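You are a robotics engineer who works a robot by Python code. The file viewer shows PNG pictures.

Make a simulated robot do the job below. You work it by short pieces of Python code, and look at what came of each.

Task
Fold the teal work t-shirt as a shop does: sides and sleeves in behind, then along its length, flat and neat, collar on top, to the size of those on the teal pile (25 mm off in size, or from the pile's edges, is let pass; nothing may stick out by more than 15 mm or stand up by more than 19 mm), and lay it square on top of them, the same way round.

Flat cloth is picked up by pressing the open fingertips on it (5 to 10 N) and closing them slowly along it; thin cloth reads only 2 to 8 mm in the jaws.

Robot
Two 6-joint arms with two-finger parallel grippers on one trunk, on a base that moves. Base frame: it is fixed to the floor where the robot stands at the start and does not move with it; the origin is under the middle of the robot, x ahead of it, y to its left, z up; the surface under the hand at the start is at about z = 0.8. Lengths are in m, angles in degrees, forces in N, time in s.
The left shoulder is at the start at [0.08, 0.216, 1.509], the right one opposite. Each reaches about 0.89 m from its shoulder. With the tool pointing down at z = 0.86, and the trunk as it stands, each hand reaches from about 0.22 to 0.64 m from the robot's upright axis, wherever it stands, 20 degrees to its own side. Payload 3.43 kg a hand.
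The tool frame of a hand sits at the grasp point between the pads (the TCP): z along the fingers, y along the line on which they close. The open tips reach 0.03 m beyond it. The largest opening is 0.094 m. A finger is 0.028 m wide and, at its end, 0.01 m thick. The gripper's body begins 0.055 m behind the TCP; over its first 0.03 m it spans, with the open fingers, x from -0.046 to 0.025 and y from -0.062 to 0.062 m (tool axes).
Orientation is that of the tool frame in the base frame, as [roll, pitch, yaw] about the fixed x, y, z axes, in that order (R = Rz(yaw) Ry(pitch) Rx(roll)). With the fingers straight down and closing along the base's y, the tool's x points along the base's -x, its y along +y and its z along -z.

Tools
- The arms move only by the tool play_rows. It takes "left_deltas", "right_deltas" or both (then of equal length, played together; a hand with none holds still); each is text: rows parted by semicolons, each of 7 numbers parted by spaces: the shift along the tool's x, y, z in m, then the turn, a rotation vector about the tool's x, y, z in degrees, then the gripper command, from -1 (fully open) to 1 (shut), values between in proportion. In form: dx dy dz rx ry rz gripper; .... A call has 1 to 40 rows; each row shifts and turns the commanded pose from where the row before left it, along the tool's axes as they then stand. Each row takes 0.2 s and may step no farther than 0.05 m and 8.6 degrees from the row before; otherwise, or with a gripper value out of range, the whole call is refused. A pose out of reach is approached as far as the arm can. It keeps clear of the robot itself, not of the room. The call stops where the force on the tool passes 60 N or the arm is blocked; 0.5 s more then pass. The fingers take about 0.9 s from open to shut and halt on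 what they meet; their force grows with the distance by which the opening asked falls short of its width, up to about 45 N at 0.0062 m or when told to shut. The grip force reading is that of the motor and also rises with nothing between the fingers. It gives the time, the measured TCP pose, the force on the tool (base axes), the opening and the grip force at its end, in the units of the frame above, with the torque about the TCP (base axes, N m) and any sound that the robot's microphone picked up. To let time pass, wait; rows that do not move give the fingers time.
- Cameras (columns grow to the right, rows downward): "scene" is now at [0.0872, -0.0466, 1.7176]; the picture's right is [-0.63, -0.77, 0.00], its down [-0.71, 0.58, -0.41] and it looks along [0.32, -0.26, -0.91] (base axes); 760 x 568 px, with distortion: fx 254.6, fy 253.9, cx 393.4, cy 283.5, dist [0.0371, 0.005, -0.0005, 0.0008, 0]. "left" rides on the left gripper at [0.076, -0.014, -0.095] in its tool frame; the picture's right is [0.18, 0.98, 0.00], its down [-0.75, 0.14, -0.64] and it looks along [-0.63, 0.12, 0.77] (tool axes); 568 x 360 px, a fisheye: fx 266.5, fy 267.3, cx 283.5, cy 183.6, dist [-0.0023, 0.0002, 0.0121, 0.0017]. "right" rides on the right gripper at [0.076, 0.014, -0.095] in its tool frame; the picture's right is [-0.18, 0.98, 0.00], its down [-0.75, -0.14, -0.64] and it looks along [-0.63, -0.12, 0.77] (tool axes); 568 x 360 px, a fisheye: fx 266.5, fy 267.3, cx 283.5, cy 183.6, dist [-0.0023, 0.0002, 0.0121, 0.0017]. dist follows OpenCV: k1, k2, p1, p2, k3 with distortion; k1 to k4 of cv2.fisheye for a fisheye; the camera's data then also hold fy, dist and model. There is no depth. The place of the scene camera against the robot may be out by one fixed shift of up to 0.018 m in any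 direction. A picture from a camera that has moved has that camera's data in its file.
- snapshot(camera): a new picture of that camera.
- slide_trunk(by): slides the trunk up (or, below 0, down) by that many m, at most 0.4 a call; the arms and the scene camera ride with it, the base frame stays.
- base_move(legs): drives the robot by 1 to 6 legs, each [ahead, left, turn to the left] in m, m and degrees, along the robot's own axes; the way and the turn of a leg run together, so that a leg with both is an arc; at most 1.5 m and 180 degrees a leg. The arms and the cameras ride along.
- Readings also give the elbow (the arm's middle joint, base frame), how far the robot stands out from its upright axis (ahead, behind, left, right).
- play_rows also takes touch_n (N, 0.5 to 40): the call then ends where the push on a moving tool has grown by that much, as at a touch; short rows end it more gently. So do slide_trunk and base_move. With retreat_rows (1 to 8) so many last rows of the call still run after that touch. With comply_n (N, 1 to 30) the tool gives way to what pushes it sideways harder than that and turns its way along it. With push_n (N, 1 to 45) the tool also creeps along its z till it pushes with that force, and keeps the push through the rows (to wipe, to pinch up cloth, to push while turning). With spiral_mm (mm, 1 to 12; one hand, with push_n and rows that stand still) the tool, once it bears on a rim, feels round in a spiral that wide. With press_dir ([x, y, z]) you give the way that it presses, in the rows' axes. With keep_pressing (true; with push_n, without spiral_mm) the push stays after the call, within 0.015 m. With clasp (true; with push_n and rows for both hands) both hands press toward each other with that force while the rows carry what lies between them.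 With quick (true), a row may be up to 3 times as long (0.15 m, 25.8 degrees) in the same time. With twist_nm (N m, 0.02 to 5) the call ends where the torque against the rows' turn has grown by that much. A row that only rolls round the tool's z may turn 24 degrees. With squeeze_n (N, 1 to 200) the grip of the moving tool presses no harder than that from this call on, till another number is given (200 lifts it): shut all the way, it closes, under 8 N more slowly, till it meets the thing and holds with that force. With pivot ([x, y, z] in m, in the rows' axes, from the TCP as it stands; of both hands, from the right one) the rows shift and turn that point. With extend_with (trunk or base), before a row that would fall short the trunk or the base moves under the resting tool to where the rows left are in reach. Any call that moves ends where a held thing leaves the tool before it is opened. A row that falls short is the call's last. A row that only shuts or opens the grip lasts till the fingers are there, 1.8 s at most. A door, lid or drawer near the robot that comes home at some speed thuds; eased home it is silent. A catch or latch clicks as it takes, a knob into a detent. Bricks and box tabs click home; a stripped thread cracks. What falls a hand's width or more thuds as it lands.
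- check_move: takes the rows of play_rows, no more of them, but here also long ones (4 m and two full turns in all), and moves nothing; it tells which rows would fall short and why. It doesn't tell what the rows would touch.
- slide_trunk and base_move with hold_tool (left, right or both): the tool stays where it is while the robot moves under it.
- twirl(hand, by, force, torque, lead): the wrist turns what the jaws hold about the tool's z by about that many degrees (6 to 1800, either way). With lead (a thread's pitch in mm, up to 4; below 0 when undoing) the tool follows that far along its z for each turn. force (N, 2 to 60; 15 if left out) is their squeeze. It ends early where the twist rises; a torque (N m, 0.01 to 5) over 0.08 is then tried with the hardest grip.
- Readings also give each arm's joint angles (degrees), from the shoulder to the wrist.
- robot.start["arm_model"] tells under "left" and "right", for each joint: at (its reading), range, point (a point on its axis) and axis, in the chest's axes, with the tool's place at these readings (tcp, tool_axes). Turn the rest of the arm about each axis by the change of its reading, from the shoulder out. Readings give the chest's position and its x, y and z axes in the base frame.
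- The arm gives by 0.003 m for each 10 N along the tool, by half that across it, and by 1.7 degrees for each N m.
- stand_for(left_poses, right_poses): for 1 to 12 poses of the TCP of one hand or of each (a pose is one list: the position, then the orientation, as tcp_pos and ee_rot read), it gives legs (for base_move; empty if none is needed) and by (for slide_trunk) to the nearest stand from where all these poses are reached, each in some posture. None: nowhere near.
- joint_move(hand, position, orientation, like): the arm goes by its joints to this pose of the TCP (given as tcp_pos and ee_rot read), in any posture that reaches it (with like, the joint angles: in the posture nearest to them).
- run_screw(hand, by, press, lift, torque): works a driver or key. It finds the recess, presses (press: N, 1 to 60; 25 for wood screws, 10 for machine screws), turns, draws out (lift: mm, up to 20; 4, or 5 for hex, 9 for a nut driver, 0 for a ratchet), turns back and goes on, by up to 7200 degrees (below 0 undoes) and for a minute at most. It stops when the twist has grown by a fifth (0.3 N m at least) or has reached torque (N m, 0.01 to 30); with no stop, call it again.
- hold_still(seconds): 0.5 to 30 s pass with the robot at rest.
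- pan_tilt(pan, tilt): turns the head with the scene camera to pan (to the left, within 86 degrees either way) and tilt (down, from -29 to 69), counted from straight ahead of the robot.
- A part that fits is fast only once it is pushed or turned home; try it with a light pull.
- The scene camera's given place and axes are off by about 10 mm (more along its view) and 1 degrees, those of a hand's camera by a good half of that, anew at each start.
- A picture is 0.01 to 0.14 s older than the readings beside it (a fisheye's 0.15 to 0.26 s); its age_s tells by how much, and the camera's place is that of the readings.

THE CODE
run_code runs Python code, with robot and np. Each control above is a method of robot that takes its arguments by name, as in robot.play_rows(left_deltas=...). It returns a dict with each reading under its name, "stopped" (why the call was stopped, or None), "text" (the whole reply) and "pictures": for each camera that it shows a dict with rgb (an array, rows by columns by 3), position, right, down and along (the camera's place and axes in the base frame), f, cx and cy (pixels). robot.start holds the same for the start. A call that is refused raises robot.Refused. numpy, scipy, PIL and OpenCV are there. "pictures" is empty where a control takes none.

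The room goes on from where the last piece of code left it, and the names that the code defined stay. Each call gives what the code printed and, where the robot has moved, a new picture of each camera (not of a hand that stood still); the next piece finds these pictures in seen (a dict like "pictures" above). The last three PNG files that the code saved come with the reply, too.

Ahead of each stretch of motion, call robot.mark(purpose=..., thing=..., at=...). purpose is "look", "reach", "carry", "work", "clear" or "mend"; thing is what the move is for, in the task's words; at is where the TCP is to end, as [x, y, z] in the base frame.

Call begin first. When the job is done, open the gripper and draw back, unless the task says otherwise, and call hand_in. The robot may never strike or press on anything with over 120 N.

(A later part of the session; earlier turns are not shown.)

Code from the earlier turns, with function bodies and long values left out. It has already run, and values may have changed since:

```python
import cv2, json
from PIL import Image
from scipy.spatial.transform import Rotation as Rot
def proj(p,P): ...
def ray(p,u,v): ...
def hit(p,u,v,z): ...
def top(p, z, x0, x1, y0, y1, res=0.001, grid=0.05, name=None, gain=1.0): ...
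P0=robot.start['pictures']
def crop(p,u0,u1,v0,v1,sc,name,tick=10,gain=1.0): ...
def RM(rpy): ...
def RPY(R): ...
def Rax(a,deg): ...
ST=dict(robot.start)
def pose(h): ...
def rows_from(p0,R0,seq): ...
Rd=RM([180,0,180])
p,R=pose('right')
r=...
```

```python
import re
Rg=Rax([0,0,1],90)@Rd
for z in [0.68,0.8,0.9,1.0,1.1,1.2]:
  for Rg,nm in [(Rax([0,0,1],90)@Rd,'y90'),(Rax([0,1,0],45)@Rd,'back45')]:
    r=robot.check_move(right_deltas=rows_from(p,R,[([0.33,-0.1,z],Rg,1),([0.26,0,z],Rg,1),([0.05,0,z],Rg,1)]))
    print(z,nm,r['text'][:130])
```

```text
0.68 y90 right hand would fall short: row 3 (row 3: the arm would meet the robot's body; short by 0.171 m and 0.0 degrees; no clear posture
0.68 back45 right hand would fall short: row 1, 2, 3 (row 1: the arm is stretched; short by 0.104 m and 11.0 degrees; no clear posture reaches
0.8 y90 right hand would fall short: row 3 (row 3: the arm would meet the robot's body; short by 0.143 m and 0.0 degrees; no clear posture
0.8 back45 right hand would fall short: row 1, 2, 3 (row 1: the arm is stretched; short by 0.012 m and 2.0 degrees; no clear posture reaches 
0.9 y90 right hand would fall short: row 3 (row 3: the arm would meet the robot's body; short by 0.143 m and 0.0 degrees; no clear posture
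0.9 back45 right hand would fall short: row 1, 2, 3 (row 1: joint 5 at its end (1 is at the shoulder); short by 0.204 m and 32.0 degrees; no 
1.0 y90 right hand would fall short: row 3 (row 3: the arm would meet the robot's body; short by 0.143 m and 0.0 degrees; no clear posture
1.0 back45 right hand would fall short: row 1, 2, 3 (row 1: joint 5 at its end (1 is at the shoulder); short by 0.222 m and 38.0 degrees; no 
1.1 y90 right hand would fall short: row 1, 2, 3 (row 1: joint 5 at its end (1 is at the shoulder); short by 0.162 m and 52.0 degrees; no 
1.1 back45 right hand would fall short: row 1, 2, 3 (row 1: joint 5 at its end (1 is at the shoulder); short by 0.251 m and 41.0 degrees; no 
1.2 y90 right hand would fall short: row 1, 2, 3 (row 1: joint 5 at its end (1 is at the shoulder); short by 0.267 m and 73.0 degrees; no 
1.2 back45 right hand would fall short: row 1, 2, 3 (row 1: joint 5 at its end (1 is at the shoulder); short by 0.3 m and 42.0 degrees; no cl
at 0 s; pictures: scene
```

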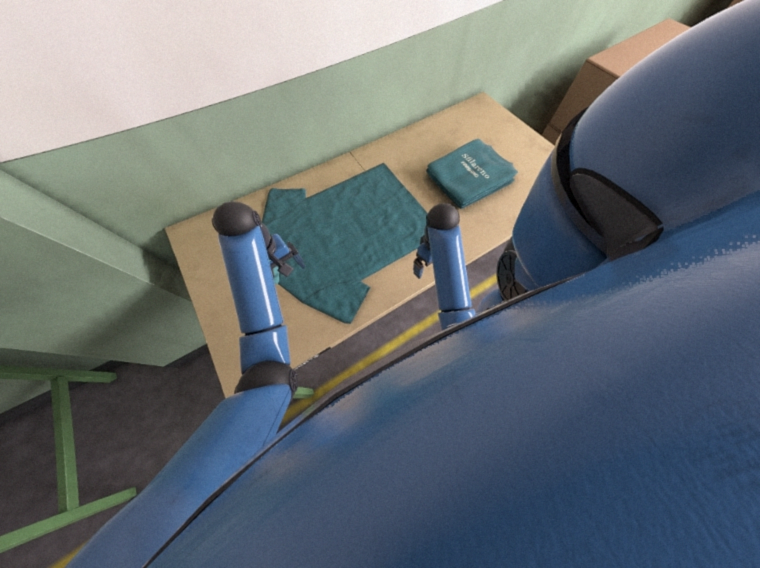

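```python
def upd(r):
    for k,v in r.items():
        if k not in('pictures','text'): ST[k]=v
    return r
def show(r,keys=None):
    print('stopped:',r.get('stopped'))
    for k in ['clock','left_tcp_pos','left_ee_rot','left_ft_force','left_grip_width','left_grip_force','left_joint angles','left_elbow','right_tcp_pos','right_ee_rot','right_ft_force','right_grip_width','right_grip_force','right_joint angles','right_elbow','robot x, y, heading','chest position','stands out']:
        if k in r: print(' ',k,r[k])
def snaps(cs=('scene','left','right')):
    o={}
    for c in cs:
        r=robot.snapshot(camera=c); o[c]=r['pictures'][c]
    return o
robot.mark(purpose='reach',thing='teal work t-shirt',at=[0.50,-0.32,1.097])
# arc: 5.3 deg to the right while stepping 0.28 m right
r=upd(robot.base_move(legs=[[-0.015,-0.28,-5.3]])); print(r['text'])
r=upd(robot.pan_tilt(pan=0,tilt=62)); show(r)
P1=snaps()
top(P1['scene'],0.8,0.1,1.3,-1.5,0.5,res=0.00133,name='a.png');
```

```text
clock: 2.1
left_tcp_pos: [0.5021, -0.3196, 1.097]
left_ee_rot: [179.9, 0.1, 174.9]
left_ft_force: [-0.5, -1.7, -0.3]
left_ft_torque: [0.24, -0.07, 0.1]
left_grip_width: 0.0941
left_grip_force: 0.1
left_joint angles: [-24.6, 26.3, 0.0, 88.9, 0.0, -115.2, 24.7]
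left_elbow: [0.24, -0.166, 1.2]
right_tcp_pos: [0.2666, -0.6736, 1.0111]
right_ee_rot: [179.8, 0.0, 174.8]
right_ft_force: [0.8, 0.8, 0.2]
right_ft_torque: [0.0, 0.34, 0.01]
right_grip_width: 0.0941
right_grip_force: 0.0
right_joint angles: [31.1, -9.1, 0.0, 118.8, 0.0, -109.7, -31.1]
right_elbow: [0.016, -0.487, 1.145]
trunk travel left (down, up): [-0.84, 0.0]
robot x, y, heading: [-0.0275, -0.2795, -5.2]
stands out: [0.58, 0.35, 0.35, 0.43]
chest position: [-0.0284, -0.2811, 1.5084]
chest axes: [[0.9959, -0.09, 0.0003], [0.09, 0.9959, 0.0026], [-0.0005, -0.0025, 1.0]]
head pan, tilt: [-39.2, 65.7]
stopped: None
  clock 3.6
  left_tcp_pos [0.5029, -0.3169, 1.0967]
  left_ee_rot [180.0, 0.0, 174.9]
  left_ft_force [-1.3, -0.7, 0.5]
  left_grip_width 0.0941
  left_grip_force 0.0
  left_joint angles [-24.6, 26.3, 0.0, 88.9, 0.1, -115.2, 24.7]
  left_elbow [0.24, -0.166, 1.2]
  right_tcp_pos [0.2673, -0.671, 1.0117]
  right_ee_rot [-180.0, 0.0, 174.8]
  right_ft_force [0.3, 0.5, -0.3]
  right_grip_width 0.0941
  right_grip_force 0.0
  right_joint angles [31.0, -9.1, 0.0, 118.8, 0.0, -109.7, -31.0]
  right_elbow [0.016, -0.487, 1.145]
  robot x, y, heading [-0.0278, -0.2737, -5.2]
  chest position [-0.0273, -0.2776, 1.5084]
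  stands out [0.58, 0.35, 0.35, 0.43]
at 4 s; pictures: scene, right, left, a.png
```

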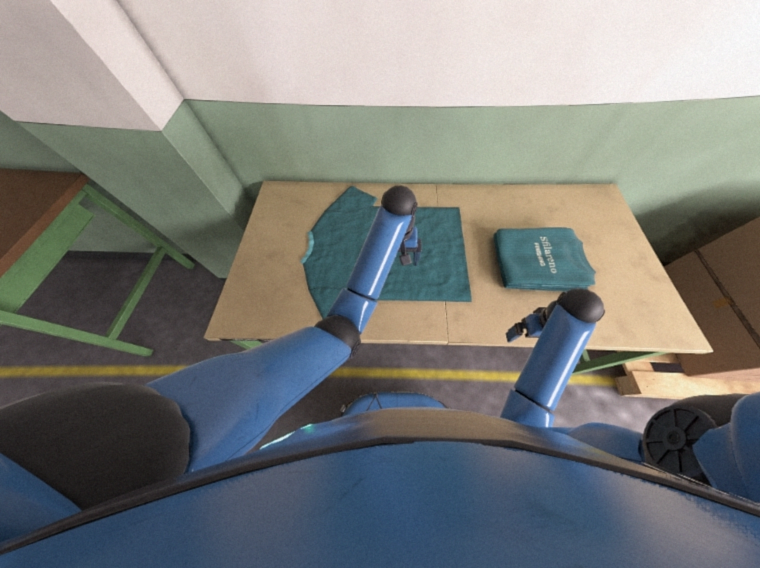

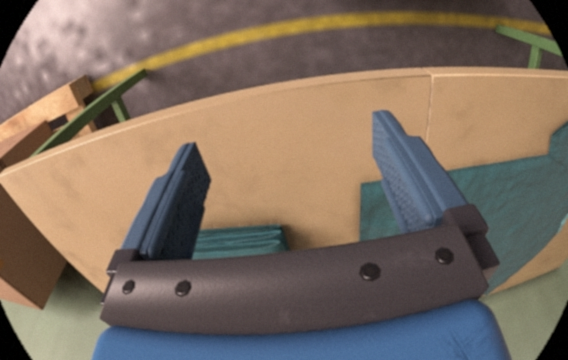

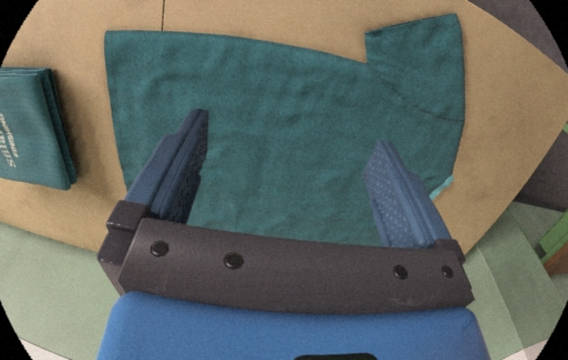

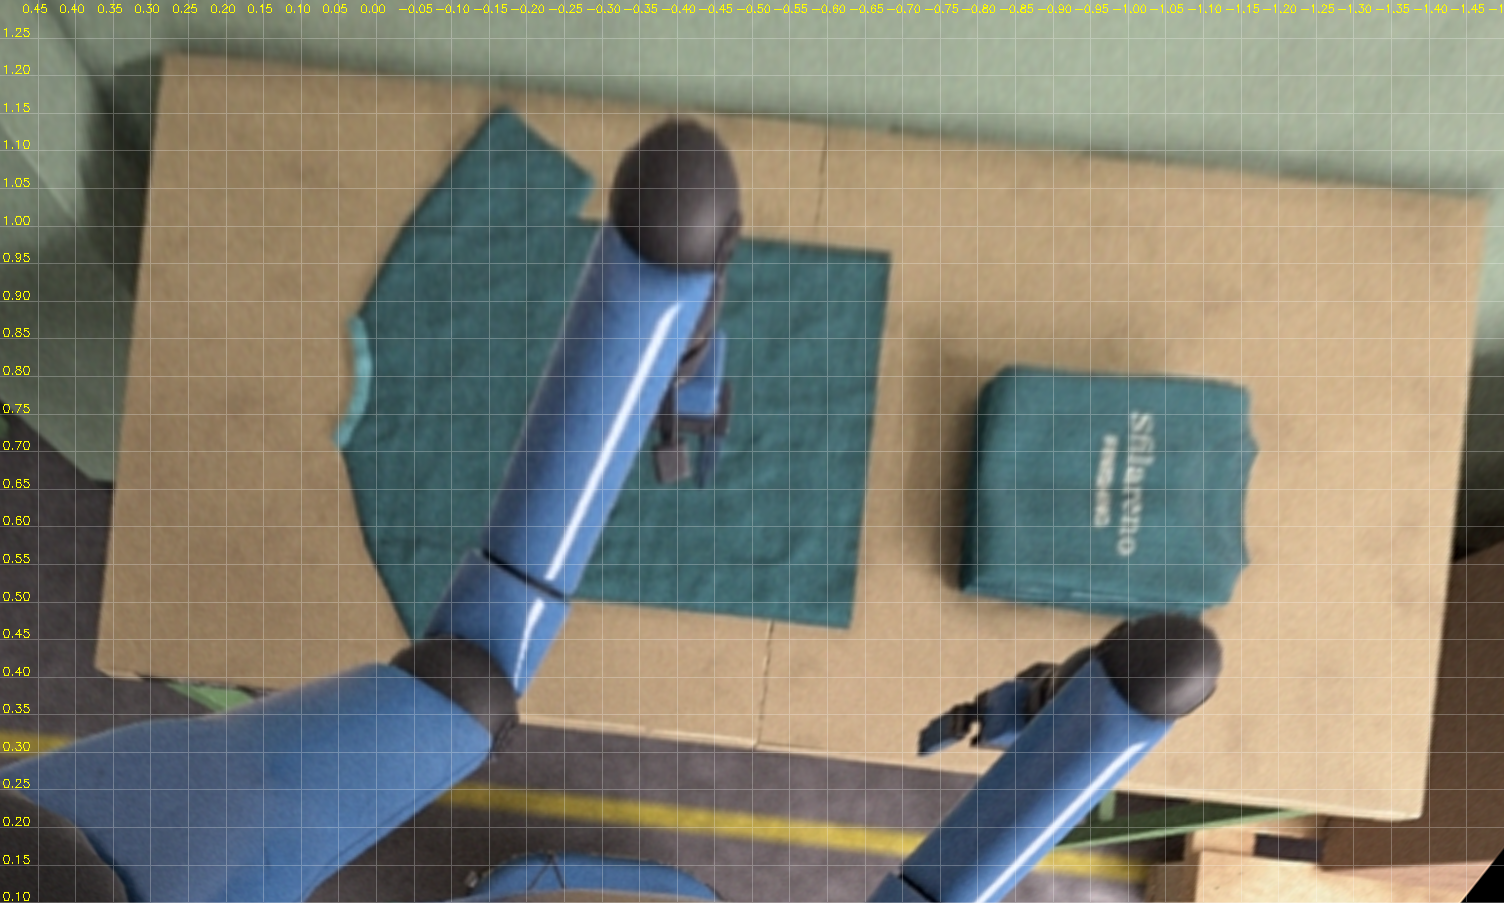

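```python
from scipy.ndimage import map_coordinates, gaussian_filter1d
from scipy.optimize import least_squares
def cls(c):
    r,g,b=c
    if r<0.88*g and abs(b-g)<0.17*g and g>35: return 'teal'
    if r>1.08*g and g>1.08*b and r>120: return 'tan'
    if b>1.2*g: return 'blue'
    return 'other'
def edgepts(p,a,b,z,inside,outside,span=0.035,n=14):
    a=np.array(a);b=np.array(b);t=(b-a)/np.linalg.norm(b-a);nr=np.array([-t[1],t[0]])
    out=[];img=p['rgb'].astype(float)
    for f in np.linspace(0.12,0.88,n):
        ss=np.arange(-span,span,0.0005)
        P=np.c_[a+(b-a)*f+ss[:,None]*nr,np.full(len(ss),z)]
        uv=proj(p,P)
        if uv[:,0].min()<3 or uv[:,0].max()>img.shape[1]-4 or uv[:,1].min()<2 or uv[:,1].max()>img.shape[0]-3: continue
        c=np.stack([map_coordinates(img[...,k],[uv[:,1],uv[:,0]],order=1) for k in range(3)],1)
        c0=c[:12].mean(0);c1=c[-12:].mean(0)
        k0,k1=cls(c0),cls(c1)
        if sorted([k0,k1])!=sorted([inside,outside]): continue
        if min(c0.sum(),c1.sum())<60: continue
        if any(cls(x)=='blue' for x in c[::4]): continue
        sig=(c[:,0]-c[:,2]); 
        gr=np.abs(gaussian_filter1d(sig,5,order=1)); i=np.argmax(gr)
        if i<10 or i>len(ss)-10: continue
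        out.append(uv[i])
    return np.array(out).reshape(-1,2)
LINES={'near':((0.505,-0.21),(0.468,-0.61),'teal','tan'),'hem':((0.468,-0.62),(0.962,-0.67),'teal','tan'),
'far':((0.962,-0.67),(1.005,-0.27),'teal','tan'),'nst':((0.39,-0.072),(0.57,0.022),'teal','tan'),
'nsh':((0.39,-0.072),(0.455,-0.215),'teal','tan'),'nsho':((0.57,0.022),(0.70,0.052),'teal','tan'),
'fsho':((0.88,0.03),(1.0,-0.03),'teal','tan'),
'tl':((0.41,0.375),(1.22,0.29),'tan','other'),'tr':((0.22,-1.38),(1.03,-1.465),'tan','other'),
'tb1':((1.22,0.29),(1.13,-0.59),'tan','other'),'tb2':((1.13,-0.59),(1.03,-1.465),'tan','other')}
PICS=[('scene',P0['scene']),('left',P0['left']),('right',P0['right']),('scene',P1['scene']),('left',P1['left']),('right',P1['right'])]
OBS=[]
vis=[]
for i,(c,p) in enumerate(PICS):
    im=cv2.resize(p['rgb'],None,fx=2,fy=2)
    for ln,(a,b,k0,k1) in LINES.items():
        e=edgepts(p,a,b,0.8,k0,k1)
        if len(e)>=3:
            OBS.append((i,ln,e))
            for u,v in e: cv2.circle(im,(int(2*u+1),int(2*v+1)),2,(255,0,0),-1)
    vis.append(im)
print([(i,ln,len(e)) for i,ln,e in OBS])
Image.fromarray(np.vstack([vis[0][140:800,250:1500],vis[3][300:760,250:1500]])).save('a.png')
Image.fromarray(np.vstack([np.hstack([vis[1],vis[2]]),np.hstack([vis[4],vis[5]])])).resize((1700,1078)).save('b.png')
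```

```text
[(0, 'near', 9), (0, 'hem', 11), (0, 'far', 14), (0, 'nst', 14), (0, 'nsh', 14), (0, 'nsho', 9), (0, 'tl', 13), (0, 'tr', 10), (0, 'tb1', 10), (0, 'tb2', 14), (1, 'hem', 4), (1, 'far', 11), (1, 'nst', 7), (1, 'nsho', 14), (1, 'fsho', 5), (1, 'tl', 6), (1, 'tb2', 4), (2, 'near', 10), (2, 'nst', 14), (2, 'nsh', 13), (2, 'nsho', 12), (2, 'tl', 8), (2, 'tr', 5), (3, 'near', 13), (3, 'hem', 14), (3, 'far', 7), (3, 'nst', 10), (3, 'nsho', 14), (3, 'fsho', 14), (3, 'tl', 14), (3, 'tr', 14), (3, 'tb1', 11), (3, 'tb2', 14), (4, 'near', 14), (4, 'hem', 10), (4, 'nst', 14), (4, 'nsho', 14), (4, 'tl', 9), (4, 'tb2', 10), (5, 'near', 8), (5, 'hem', 3), (5, 'nsh', 4), (5, 'fsho', 13), (5, 'tr', 9), (5, 'tb1', 6)]
at 4 s; pictures: a.png, b.png
```

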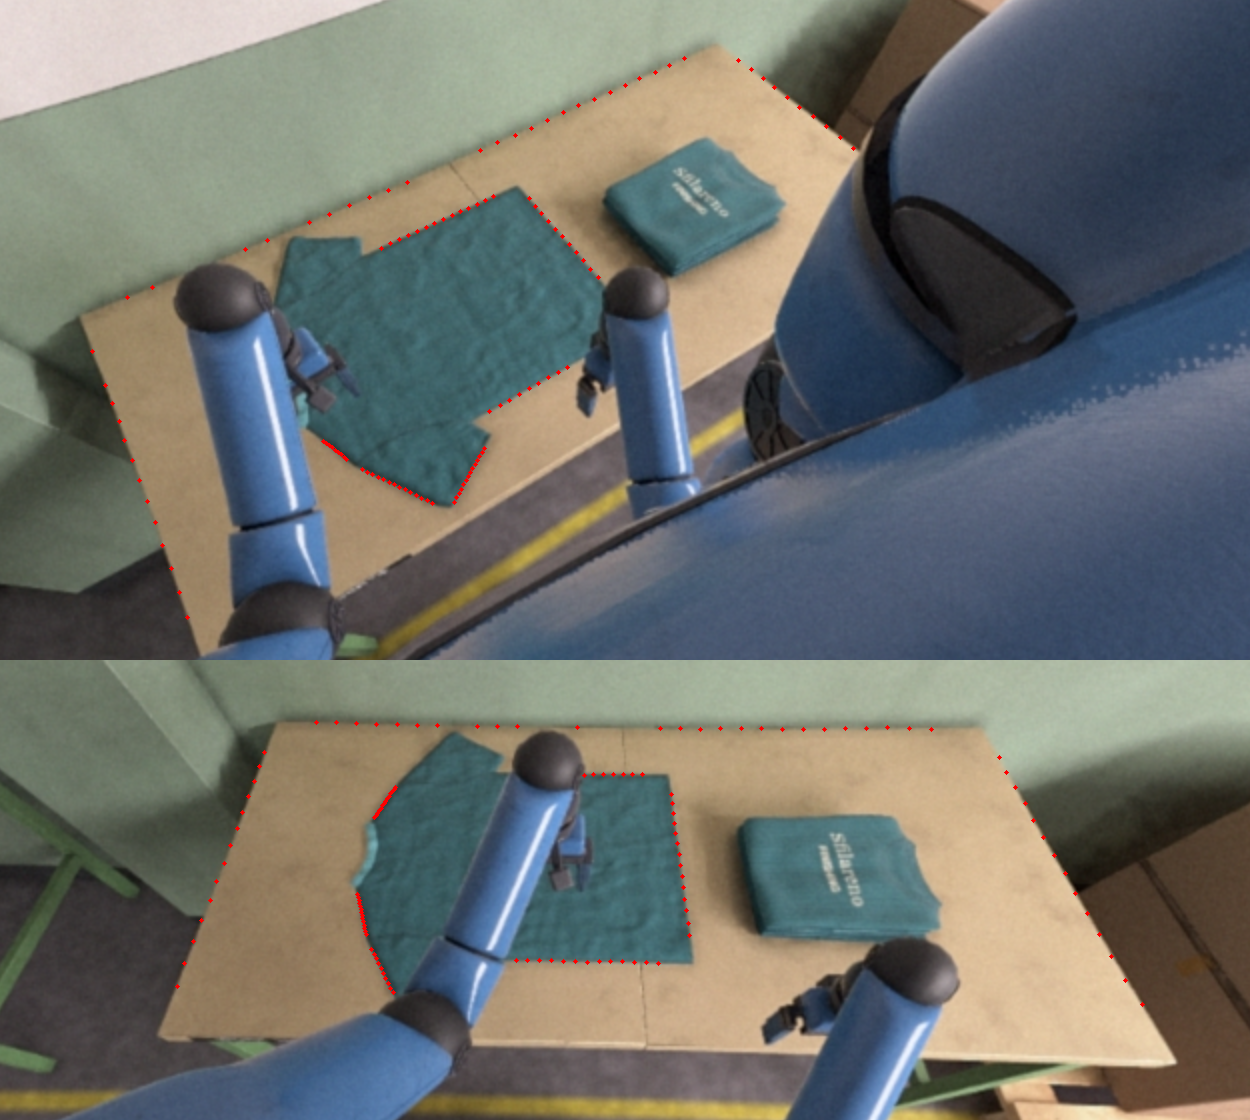

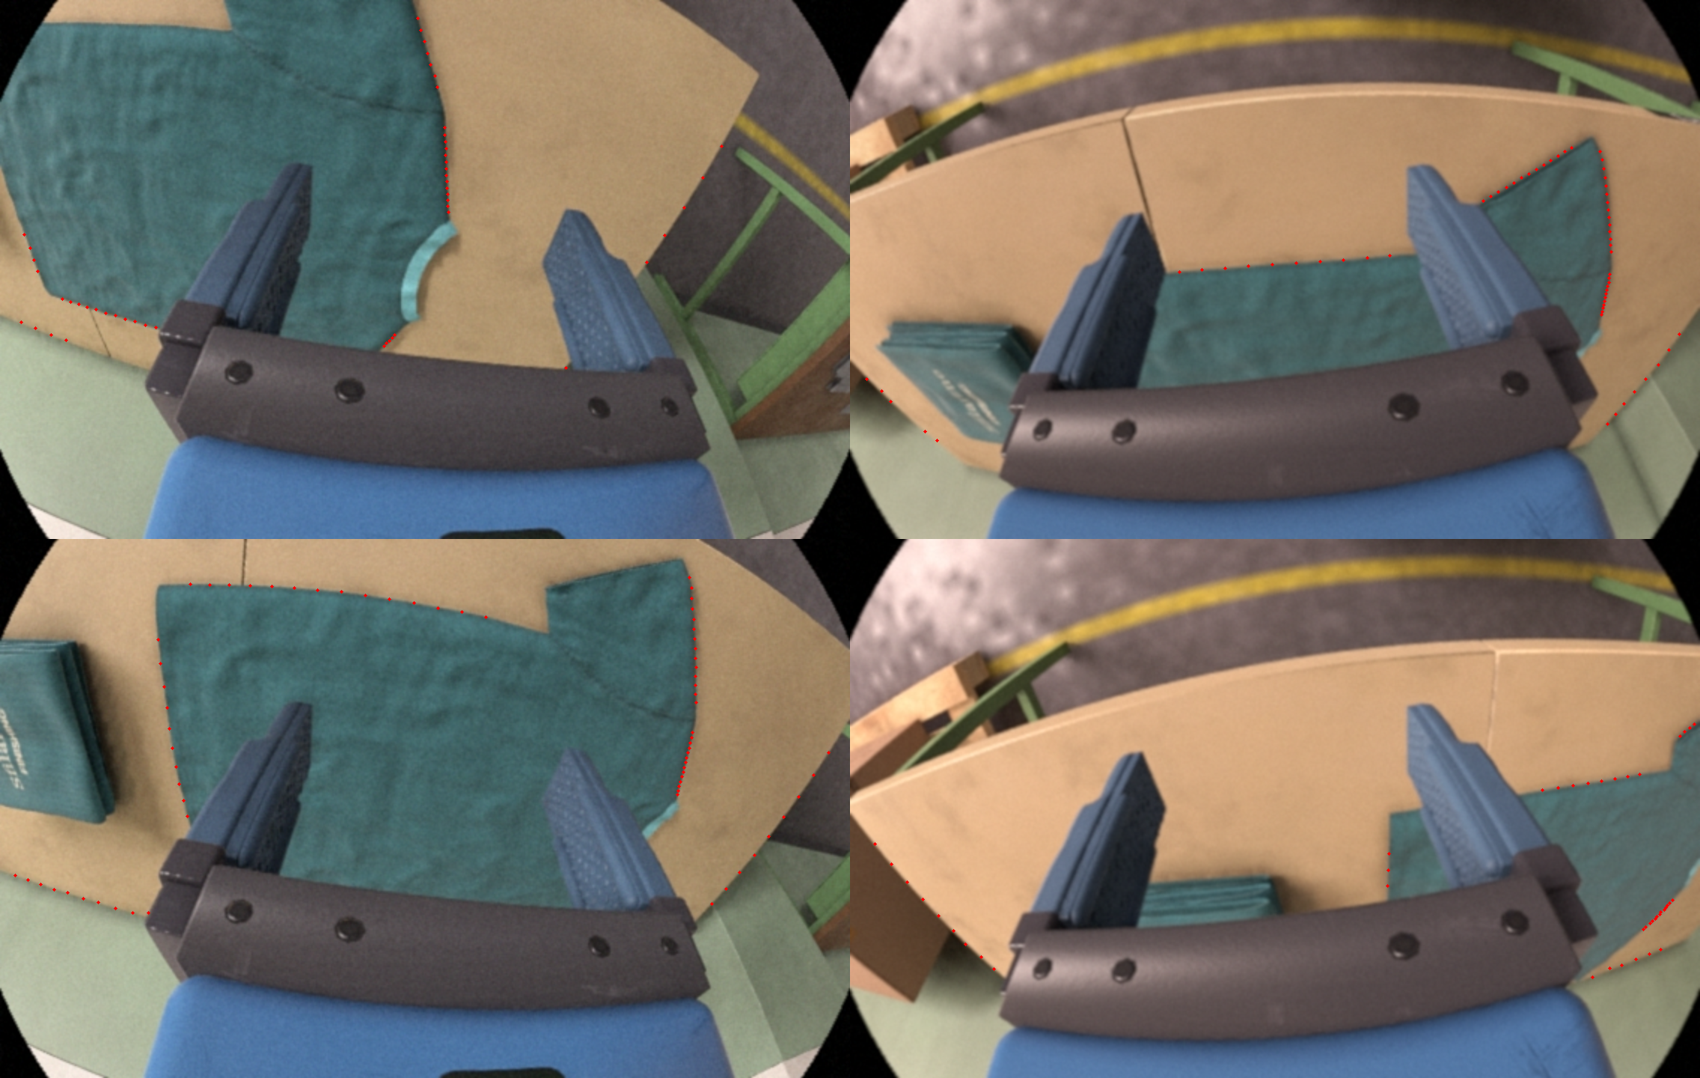

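```python
def corr(p,o,bo=None):
    q=dict(p); A=np.stack([p['right'],p['down'],p['along']],1)
    U,_,Vt=np.linalg.svd(A);A=U@Vt
    q['position']=p['position']+A@o[:3]
    A2=A@Rot.from_rotvec(o[3:6]).as_matrix()
    if bo is not None:
        Rz=Rot.from_rotvec([0,0,bo[2]]).as_matrix(); c=np.array([-0.027,-0.278,0])
        q['position']=Rz@(q['position']-c)+c+np.array([bo[0],bo[1],0]); A2=Rz@A2
    q['right'],q['down'],q['along']=A2.T
    return q
def camrays(p,e):
    q=dict(p);q['right']=np.array([1.,0,0]);q['down']=np.array([0,1.,0]);q['along']=np.array([0,0,1.])
    return np.array([ray(q,u,v) for u,v in e])
OB=[(i,ln,camrays(PICS[i][1],e)) for i,ln,e in OBS]
LN=list(LINES); CI={'scene':0,'left':1,'right':2}
def res_(x,wb=0.004,detail=False):
    co=x[:18].reshape(3,6);bo=x[18:21];z=x[21];L=x[22:].reshape(-1,2,)
    out=[]
    for i,ln,d in OB:
        c,p=PICS[i];q=corr(p,co[CI[c]],bo if i>=3 else None)
        A=np.stack([q['right'],q['down'],q['along']],1);D=d@A.T
        a,b=np.array(LINES[ln][0]),np.array(LINES[ln][1]);t=(b-a)/np.linalg.norm(b-a);nr=np.array([-t[1],t[0]])
        k=LN.index(ln);zz=z+(0.003 if LINES[ln][2]=='teal' else 0)
        a3=np.r_[a+nr*L[k,0],zz]-q['position'];b3=np.r_[b+nr*L[k,1],zz]-q['position']
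        n=np.cross(a3,b3);n/=np.linalg.norm(n)
        r=(D@n)*260/0.7
        out.append(r)
        if detail: print(i,ln,r.mean().round(2),r.std().round(2))
    pri=np.r_[co[0,:3]/0.008,co[0,3:]/0.012,co[1,:3]/0.004,co[1,3:]/0.007,co[2,:3]/0.004,co[2,3:]/0.007,bo[:2]/wb,bo[2]/wb,(z-0.8)/0.02]
    return np.r_[np.concatenate(out),pri]
x0=np.zeros(22+2*len(LN));x0[21]=0.8
for wb in [0.0005,0.005]:
    sol=least_squares(res_,x0,loss='soft_l1',x_scale=0.01,args=(wb,))
    x=sol.x;co=x[:18].reshape(3,6)
    print(wb,sol.cost,'\n',(co[:,:3]*1000).round(1),'\n',np.degrees(co[:,3:]).round(2),x[18:21].round(4),x[21].round(4))
_=res_(x,0.005,True)
```

```text
0.0005 33.98512466247851 
 [[ -7.9   4.9   5.8]
 [-10.3  -2.4  -3.9]
 [ -8.2   1.    0.7]] 
 [[-0.05 -0.4  -0.82]
 [-0.19  0.46  0.01]
 [ 0.65  0.25  0.23]] [-0.  0. -0.] 0.7978
0.005 33.961145484635885 
 [[ -7.9   4.9   5.9]
 [-10.4  -2.4  -4. ]
 [ -8.2   1.    0.7]] 
 [[-0.06 -0.39 -0.8 ]
 [-0.19  0.45  0.02]
 [ 0.65  0.24  0.24]] [-0.      0.0003 -0.0004] 0.7978
0 near -0.04 0.17
0 hem 0.2 0.23
0 far 0.03 0.15
0 nst 0.03 0.14
0 nsh -0.01 0.19
0 nsho 0.09 0.1
0 tl -0.06 0.23
0 tr -0.24 0.15
0 tb1 0.04 0.31
0 tb2 -0.08 0.25
1 hem 0.5 0.49
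1 far 0.09 0.25
1 nst -0.04 0.29
1 nsho -0.27 0.17
1 fsho -0.17 0.1
1 tl 0.43 0.32
1 tb2 0.45 0.36
2 near -0.06 0.27
2 nst -0.07 0.31
2 nsh 0.03 0.12
2 nsho 0.45 0.14
2 tl 0.1 0.49
2 tr 0.09 0.79
3 near 0.14 0.23
3 hem -0.18 0.28
3 far -0.28 0.4
3 nst -0.03 0.09
3 nsho 0.03 0.08
3 fsho 0.31 0.15
3 tl -0.13 0.16
3 tr 0.06 0.22
3 tb1 -0.1 0.19
3 tb2 -0.21 0.31
4 near -0.06 0.36
4 hem 0.3 0.56
4 nst 0.1 0.24
4 nsho 0.08 0.13
4 tl -0.24 0.16
4 tb2 0.49 1.16
5 near 0.17 0.22
5 hem -0.8 0.1
5 nsh -0.2 0.13
5 fsho -0.43 0.26
5 tr 0.13 0.39
5 tb1 0.32 0.52
at 4 s; pictures: none, as the robot has not moved
```

```python
def toolcam(h,p,pos,R):
    q=dict(p);q['position']=R.T@(p['position']-pos)
    for k in['right','down','along']: q[k]=R.T@p[k]
    return q
TC={h:toolcam(h,P0[h],np.array(robot.start[h+'_tcp_pos']),RM(robot.start[h+'_ee_rot'])) for h in['left','right']}
ims=[]
for h,PP in [('left',P0),('right',P1)]:
    im=crop(PP[h],90,500,95,305,4,None,tick=20,gain=1.5)
    for y in[-0.047,0.047]:
        for xx in[-0.014,0,0.014]:
            for zz in [0.03,0.0]:
                u,v=proj(TC[h],[xx,y,zz]); cv2.circle(im,(int((u-90+.5)*4),int((v-95+.5)*4)),3,(255,0,0),-1)
    Image.fromarray(im).save(h+'.png')
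```

```text
at 4 s; pictures: left.png, right.png
```

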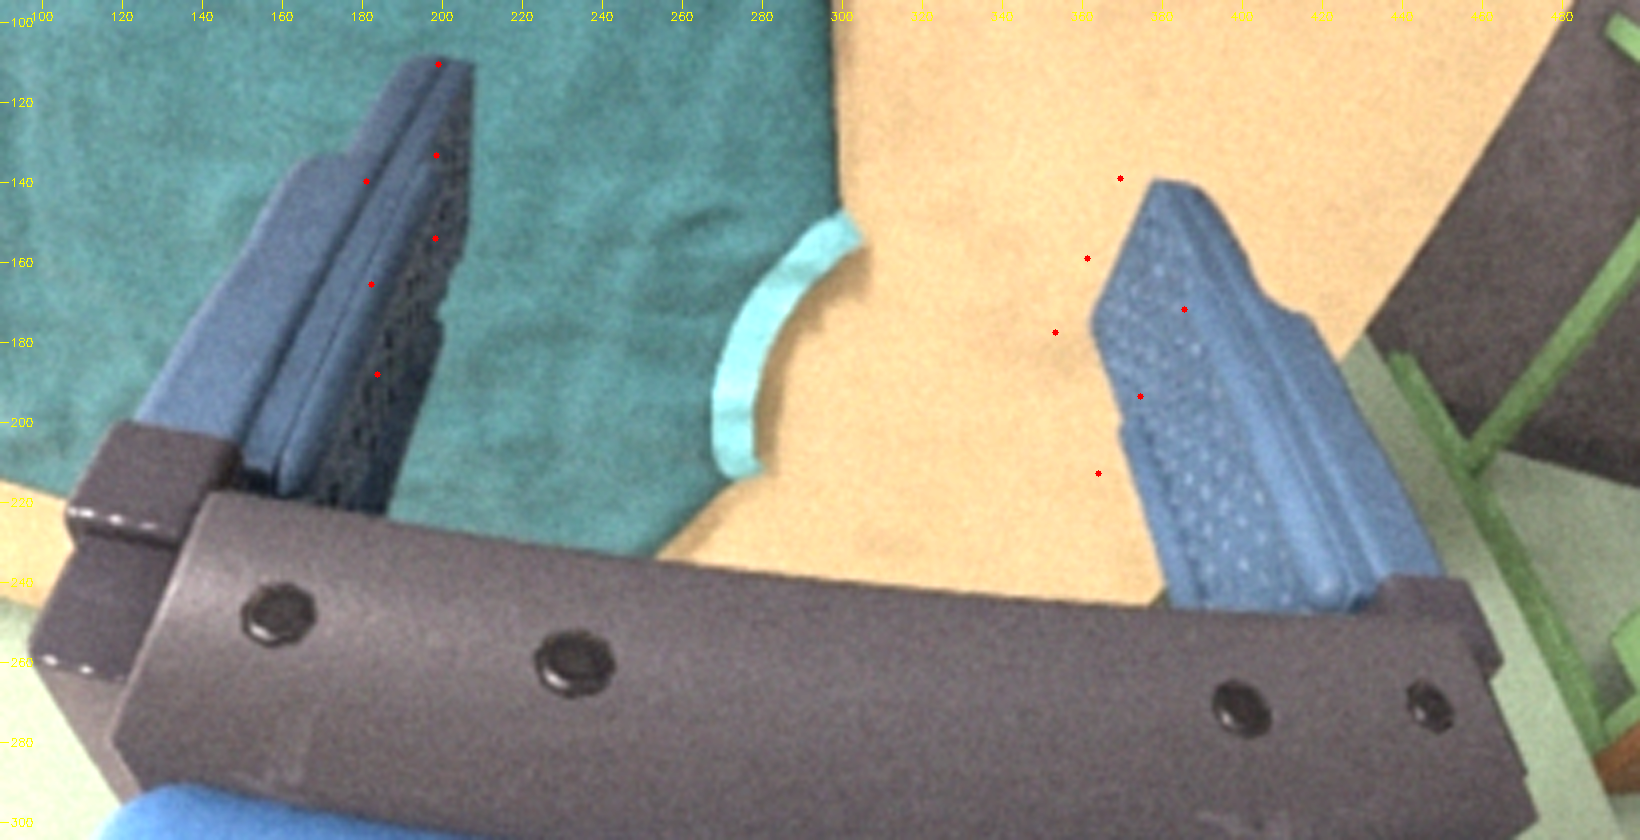

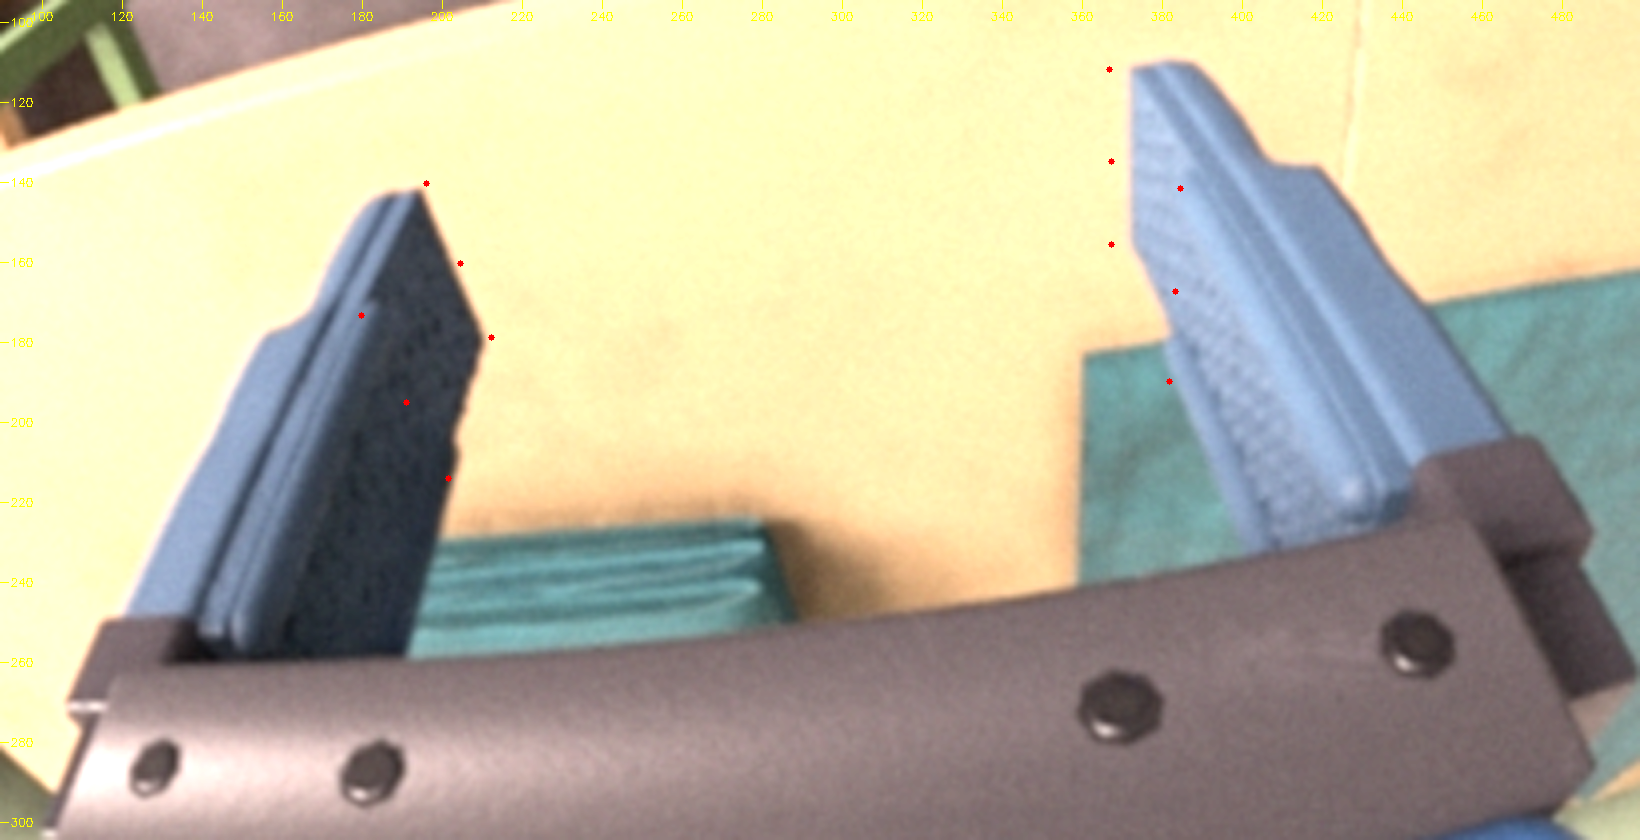

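```python
TIP=np.array([[0.014,-0.047,0.03],[-0.014,-0.047,0.03],[0.014,0.047,0.03],[-0.014,0.047,0.03]])
TIPuv={'left':np.array([[208,110.75],[207,155.8],[378.3,139.5],[362,175.]]),'right':np.array([[194.8,141.8],[210.3,180.3],[372,111.5],[372.8,155.3]])}
SCuv={'left':np.array([[159.3,248],[233,260],[400,271.8],[447,271.]]),'right':np.array([[128,286.3],[182.5,287.5],[369.5,271.3],[443.8,255.5]])}
NL=len(LN)
def res2(x,detail=False):
    co=x[:18].reshape(3,6);sh=x[18:21];z=x[21];L=x[22:22+2*NL].reshape(-1,2);sc=x[22+2*NL:]
    out=[]
    for i,ln,d in OB:
        c,p=PICS[i];q=corr(p,co[CI[c]])
        if c=='scene': q['position']=q['position']+Rax([0,0,1],-5.2 if i>=3 else 0)@sh
        A=np.stack([q['right'],q['down'],q['along']],1);D=d@A.T
        a,b=np.array(LINES[ln][0]),np.array(LINES[ln][1]);t=(b-a)/np.linalg.norm(b-a);nr=np.array([-t[1],t[0]])
        k=LN.index(ln);zz=z+(0.003 if LINES[ln][2]=='teal' else 0)
        a3=np.r_[a+nr*L[k,0],zz]-q['position'];b3=np.r_[b+nr*L[k,1],zz]-q['position']
        n=np.cross(a3,b3);n/=np.linalg.norm(n)
        r=(D@n)*260/1.0; r=np.sign(r)*np.sqrt(2*(np.sqrt(1+r*r)-1))
        out.append(r)
        if detail and abs(r.mean())>0.4: print(i,ln,r.mean().round(2),r.std().round(2))
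    S=np.array([[sc[0],-sc[1],sc[3]],[sc[0],-sc[2],sc[3]],[sc[0],sc[2],sc[3]],[sc[0],sc[1],sc[3]]])
    for h in['left','right']:
        q=corr(TC[h],co[CI[h]])
        r1=(proj(q,TIP)-TIPuv[h]).ravel()/1.0; r2=(proj(q,S)-SCuv[h]).ravel()/0.5
        if detail: print(h,r1.round(1),r2.round(1))
        out+= [r1,r2]
    pri=np.r_[co[0,:3]/0.007,co[0,3:]/0.012,co[1,:3]/0.004,co[1,3:]/0.007,co[2,:3]/0.004,co[2,3:]/0.007,sh/0.01,(z-0.8)/0.02]
    return np.r_[np.concatenate(out),pri]
x0=np.zeros(22+2*NL+4);x0[21]=0.8;x0[-4:]=[0.025,0.045,0.02,-0.065]
sol=least_squares(res2,x0,x_scale=0.01);X=sol.x;CO=X[:18].reshape(3,6);SH=X[18:21];ZT=X[21]
print(sol.cost,'\n',(CO[:,:3]*1000).round(1),'\n',np.degrees(CO[:,3:]).round(2),SH.round(4),ZT.round(4),X[-4:].round(4));_=res2(X,True)
L=X[22:22+2*NL].reshape(-1,2)
for k,ln in enumerate(LN):
    a,b=np.array(LINES[ln][0]),np.array(LINES[ln][1]);t=(b-a)/np.linalg.norm(b-a);nr=np.array([-t[1],t[0]])
    a2=a+nr*L[k,0];b2=b+nr*L[k,1];print(ln,a2.round(4),b2.round(4),np.degrees(np.arctan2(*(b2-a2)[::-1])).round(2))
```

```text
29.70501002360456 
 [[-6.8  3.   1.4]
 [-6.1 -0.3 -0. ]
 [-1.6 -0.3  5.7]] 
 [[-0.08 -0.37 -0.61]
 [-0.18  0.32  0.17]
 [ 0.42  0.22  0.22]] [ 0.0037  0.0059 -0.0059] 0.7952 [ 0.0236  0.0391  0.0215 -0.0616]
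1 hem 0.41 0.31
5 hem -1.03 0.08
left [ 0.4 -1.  -0.1 -2.  -0.1 -0.5 -0.6  2. ] [-0.3  0.2  0.4  0.4  0.  -0.3 -0.3 -0.1]
right [-0.4 -0.4  1.2  0.9 -0.2 -0.1 -0.8  1.4] [ 0.  -0.1 -0.2  0.1  0.2 -0.3 -0.  -0. ]
near [ 0.506  -0.2101] [ 0.4677 -0.61  ] -95.47
hem [ 0.4692 -0.608 ] [ 0.963  -0.6604] -6.05
far [ 0.9613 -0.6699] [ 0.9987 -0.2693] 84.67
nst [ 0.3833 -0.0592] [0.5658 0.03  ] 26.05
nsh [ 0.3911 -0.0715] [ 0.4615 -0.212 ] -63.39
nsho [0.568  0.0308] [0.6972 0.0643] 14.52
fsho [0.8847 0.0394] [ 1.0061 -0.0178] -25.23
tl [0.4113 0.3877] [1.2219 0.3085] -5.58
tr [ 0.2214 -1.3671] [ 1.032 -1.446] -5.56
tb1 [1.2199 0.29  ] [ 1.1307 -0.5901] -95.78
tb2 [ 1.128  -0.5898] [ 1.0427 -1.4665] -95.55
at 4 s; pictures: none, as the robot has not moved
```

```python
TH=-5.6; RT=Rax([0,0,1],TH); OT=np.array([0.316,-0.49,0.0]); ZT=0.796
def W(v,u,z): return OT+RT@np.array([v,u,z],float)
def Tb(p): return RT.T@(np.asarray(p,float)-OT)
def fix(c,p):
    q=corr(p,CO[CI[c]])
    if c=='scene': q['position']=q['position']+Rax([0,0,1],ST['robot x, y, heading'][2])@SH
    q['position']=Tb(q['position'])
    for k in['right','down','along']: q[k]=RT.T@q[k]
    return q
F0={c:fix(c,P0[c]) for c in P0};F1={c:fix(c,P1[c]) for c in P1}
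top(F1['scene'],ZT+0.003,-0.05,0.87,-0.7,0.7,name='a.png');
top(F1['left'],ZT+0.003,-0.05,0.87,-0.7,0.7,name='b.png');
for nm,F,uv in [('scene',F1,(447,343.5)),('right',F1,(430,73.5)),('right0',F0,(183,80))]:
    print(nm,hit(F[nm.strip('0')],*uv,ZT).round(3))
print(Tb([-0.0273,-0.2776,0]))
crop(F1['scene'],480,610,215,305,11,'c.png')
```

```text
scene [-0.006  0.004  0.796]
right [ 0.    -0.002  0.796]
right0 [0.004 0.002 0.796]
[-0.36238817  0.17788609  0.        ]
at 4 s; pictures: a.png, b.png, c.png
```

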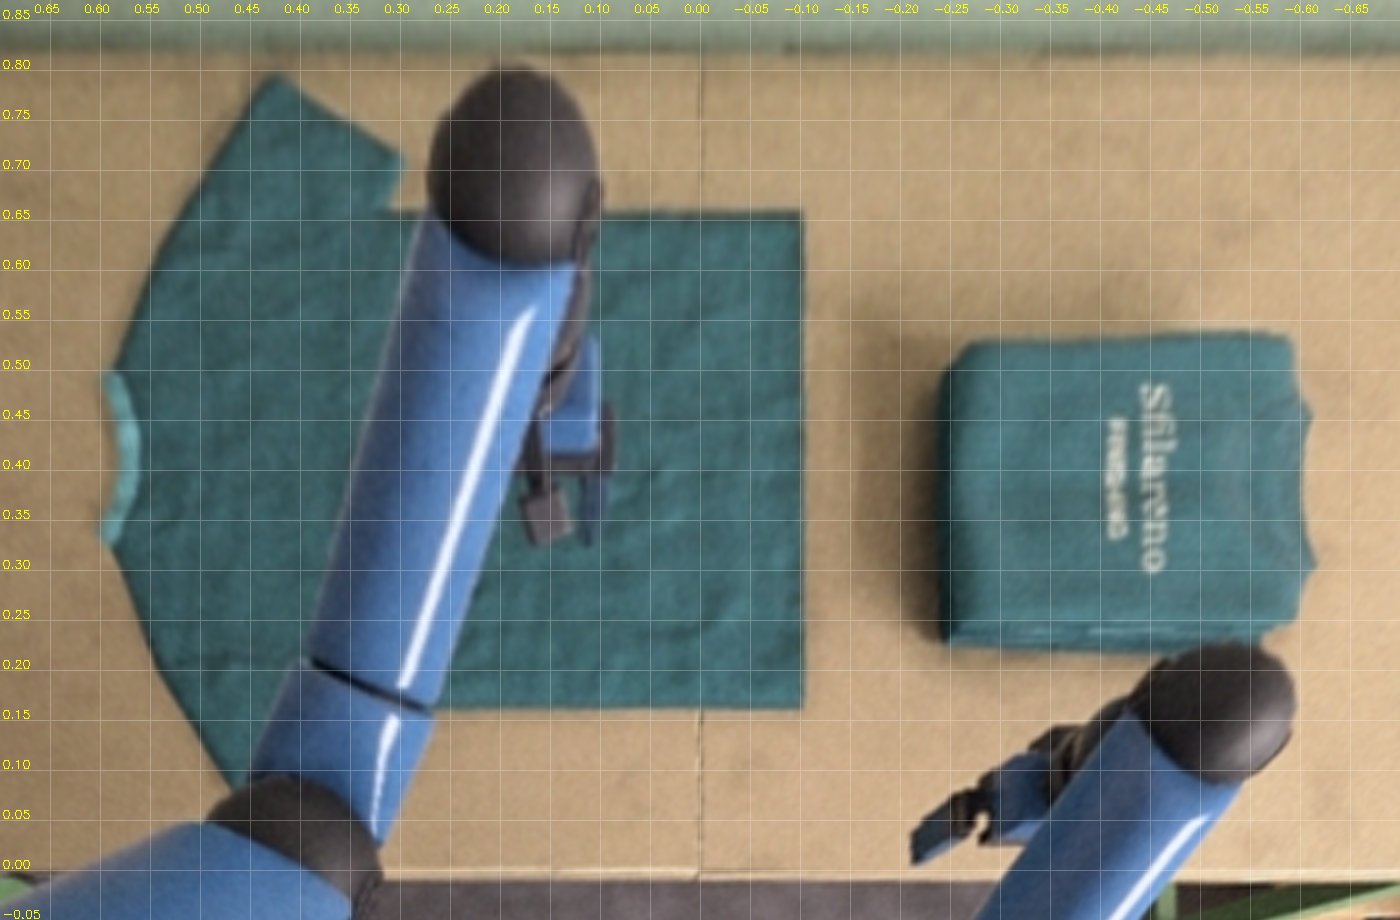

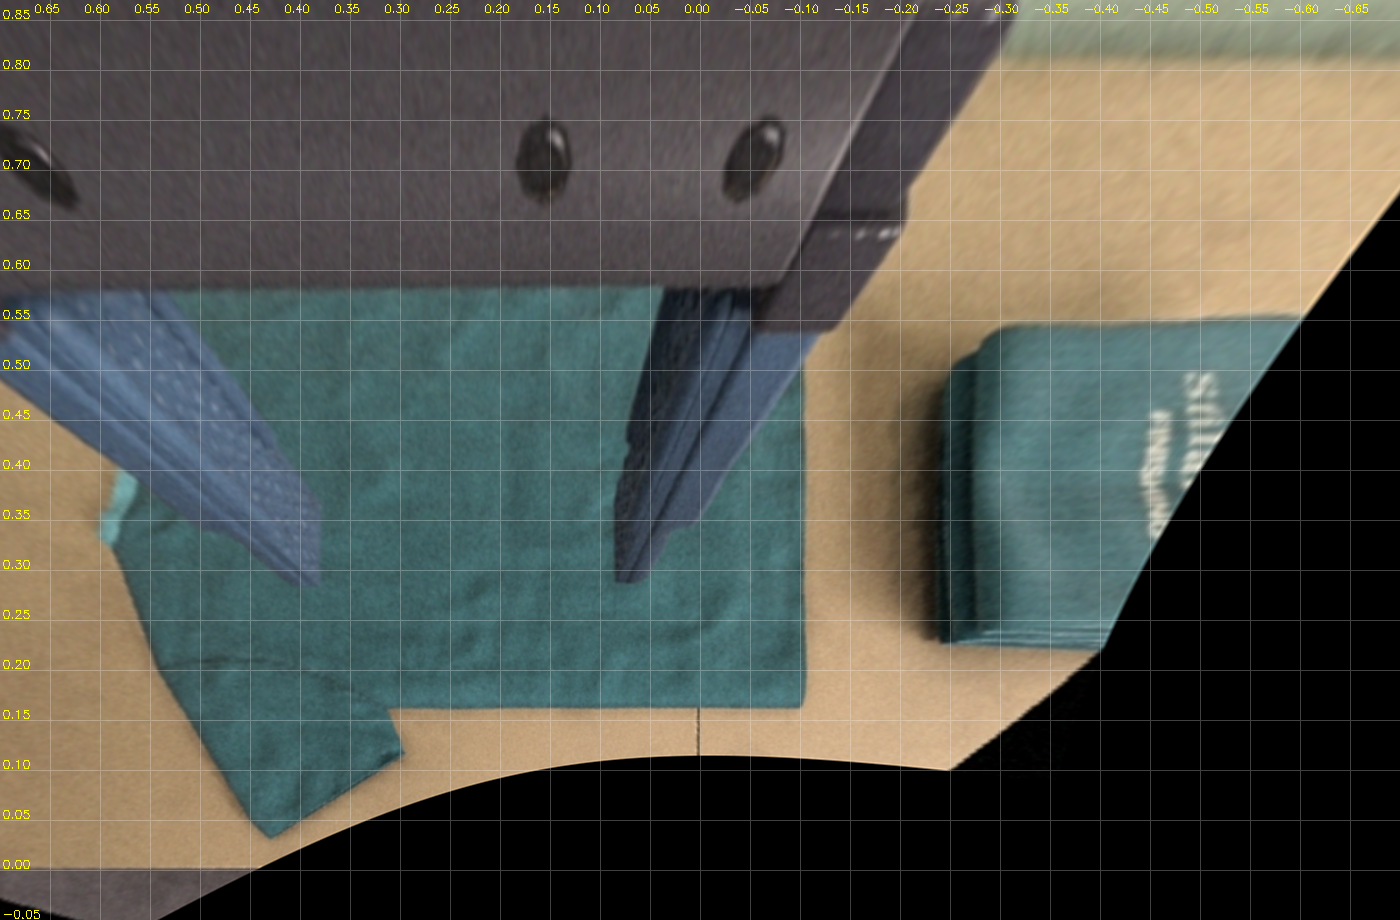

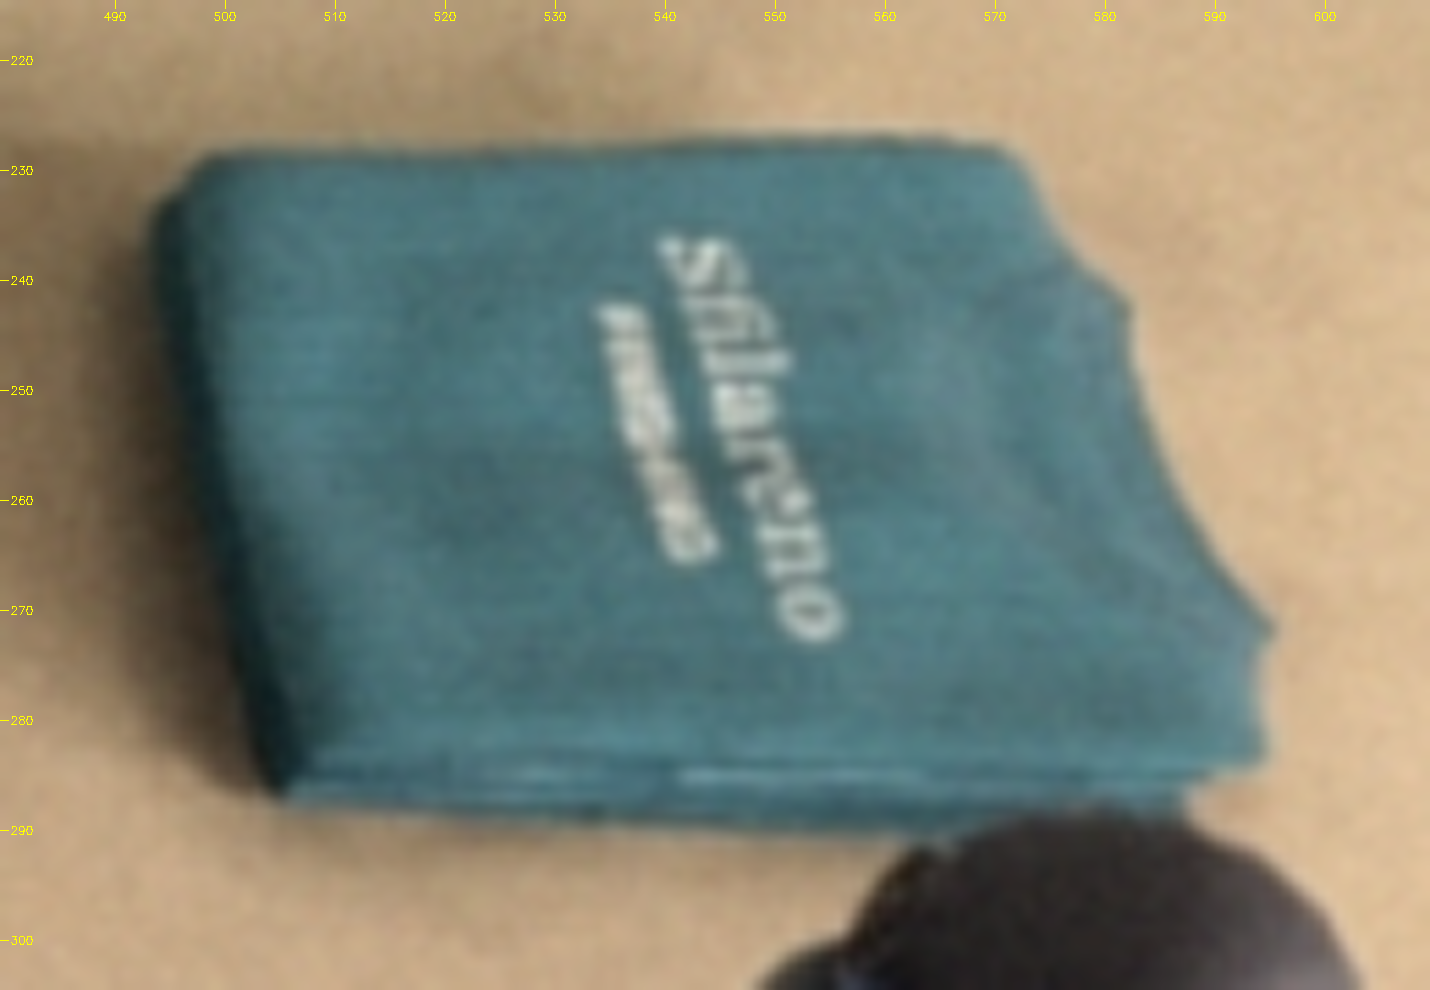

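```python
def g(p,z):
    return cv2.GaussianBlur(top(p,z,0.33,0.49,-0.45,-0.35,grid=0)[...,0].astype(float),(0,0),2)
for a,b,nm in[(F1['scene'],F1['left'],'s1-l1'),(F1['scene'],F0['right'],'s1-r0'),(F0['scene'],F1['scene'],'s0-s1'),(F1['left'],F0['right'],'l1-r0')]:
    sc=[(np.corrcoef(g(a,z).ravel(),g(b,z).ravel())[0,1],z) for z in np.arange(0.82,0.88,0.001)]
    print(nm,max(sc))
zp=0.843
ims=[top(F,zp,0.17,0.57,-0.65,-0.18,res=0.0006,grid=0.02,gain=1.2) for F in[F1['scene'],F0['scene'],F1['left'],F0['right']]]
Image.fromarray(np.vstack([np.hstack(ims[:2]),np.hstack(ims[2:])])).save('a.png')
```

```text
s1-l1 (np.float64(0.565514647757168), np.float64(0.842))
s1-r0 (np.float64(0.5965034809542076), np.float64(0.847))
s0-s1 (np.float64(0.98560479912262), np.float64(0.846))
l1-r0 (np.float64(0.541814296996616), np.float64(0.854))
at 4 s; pictures: a.png
```

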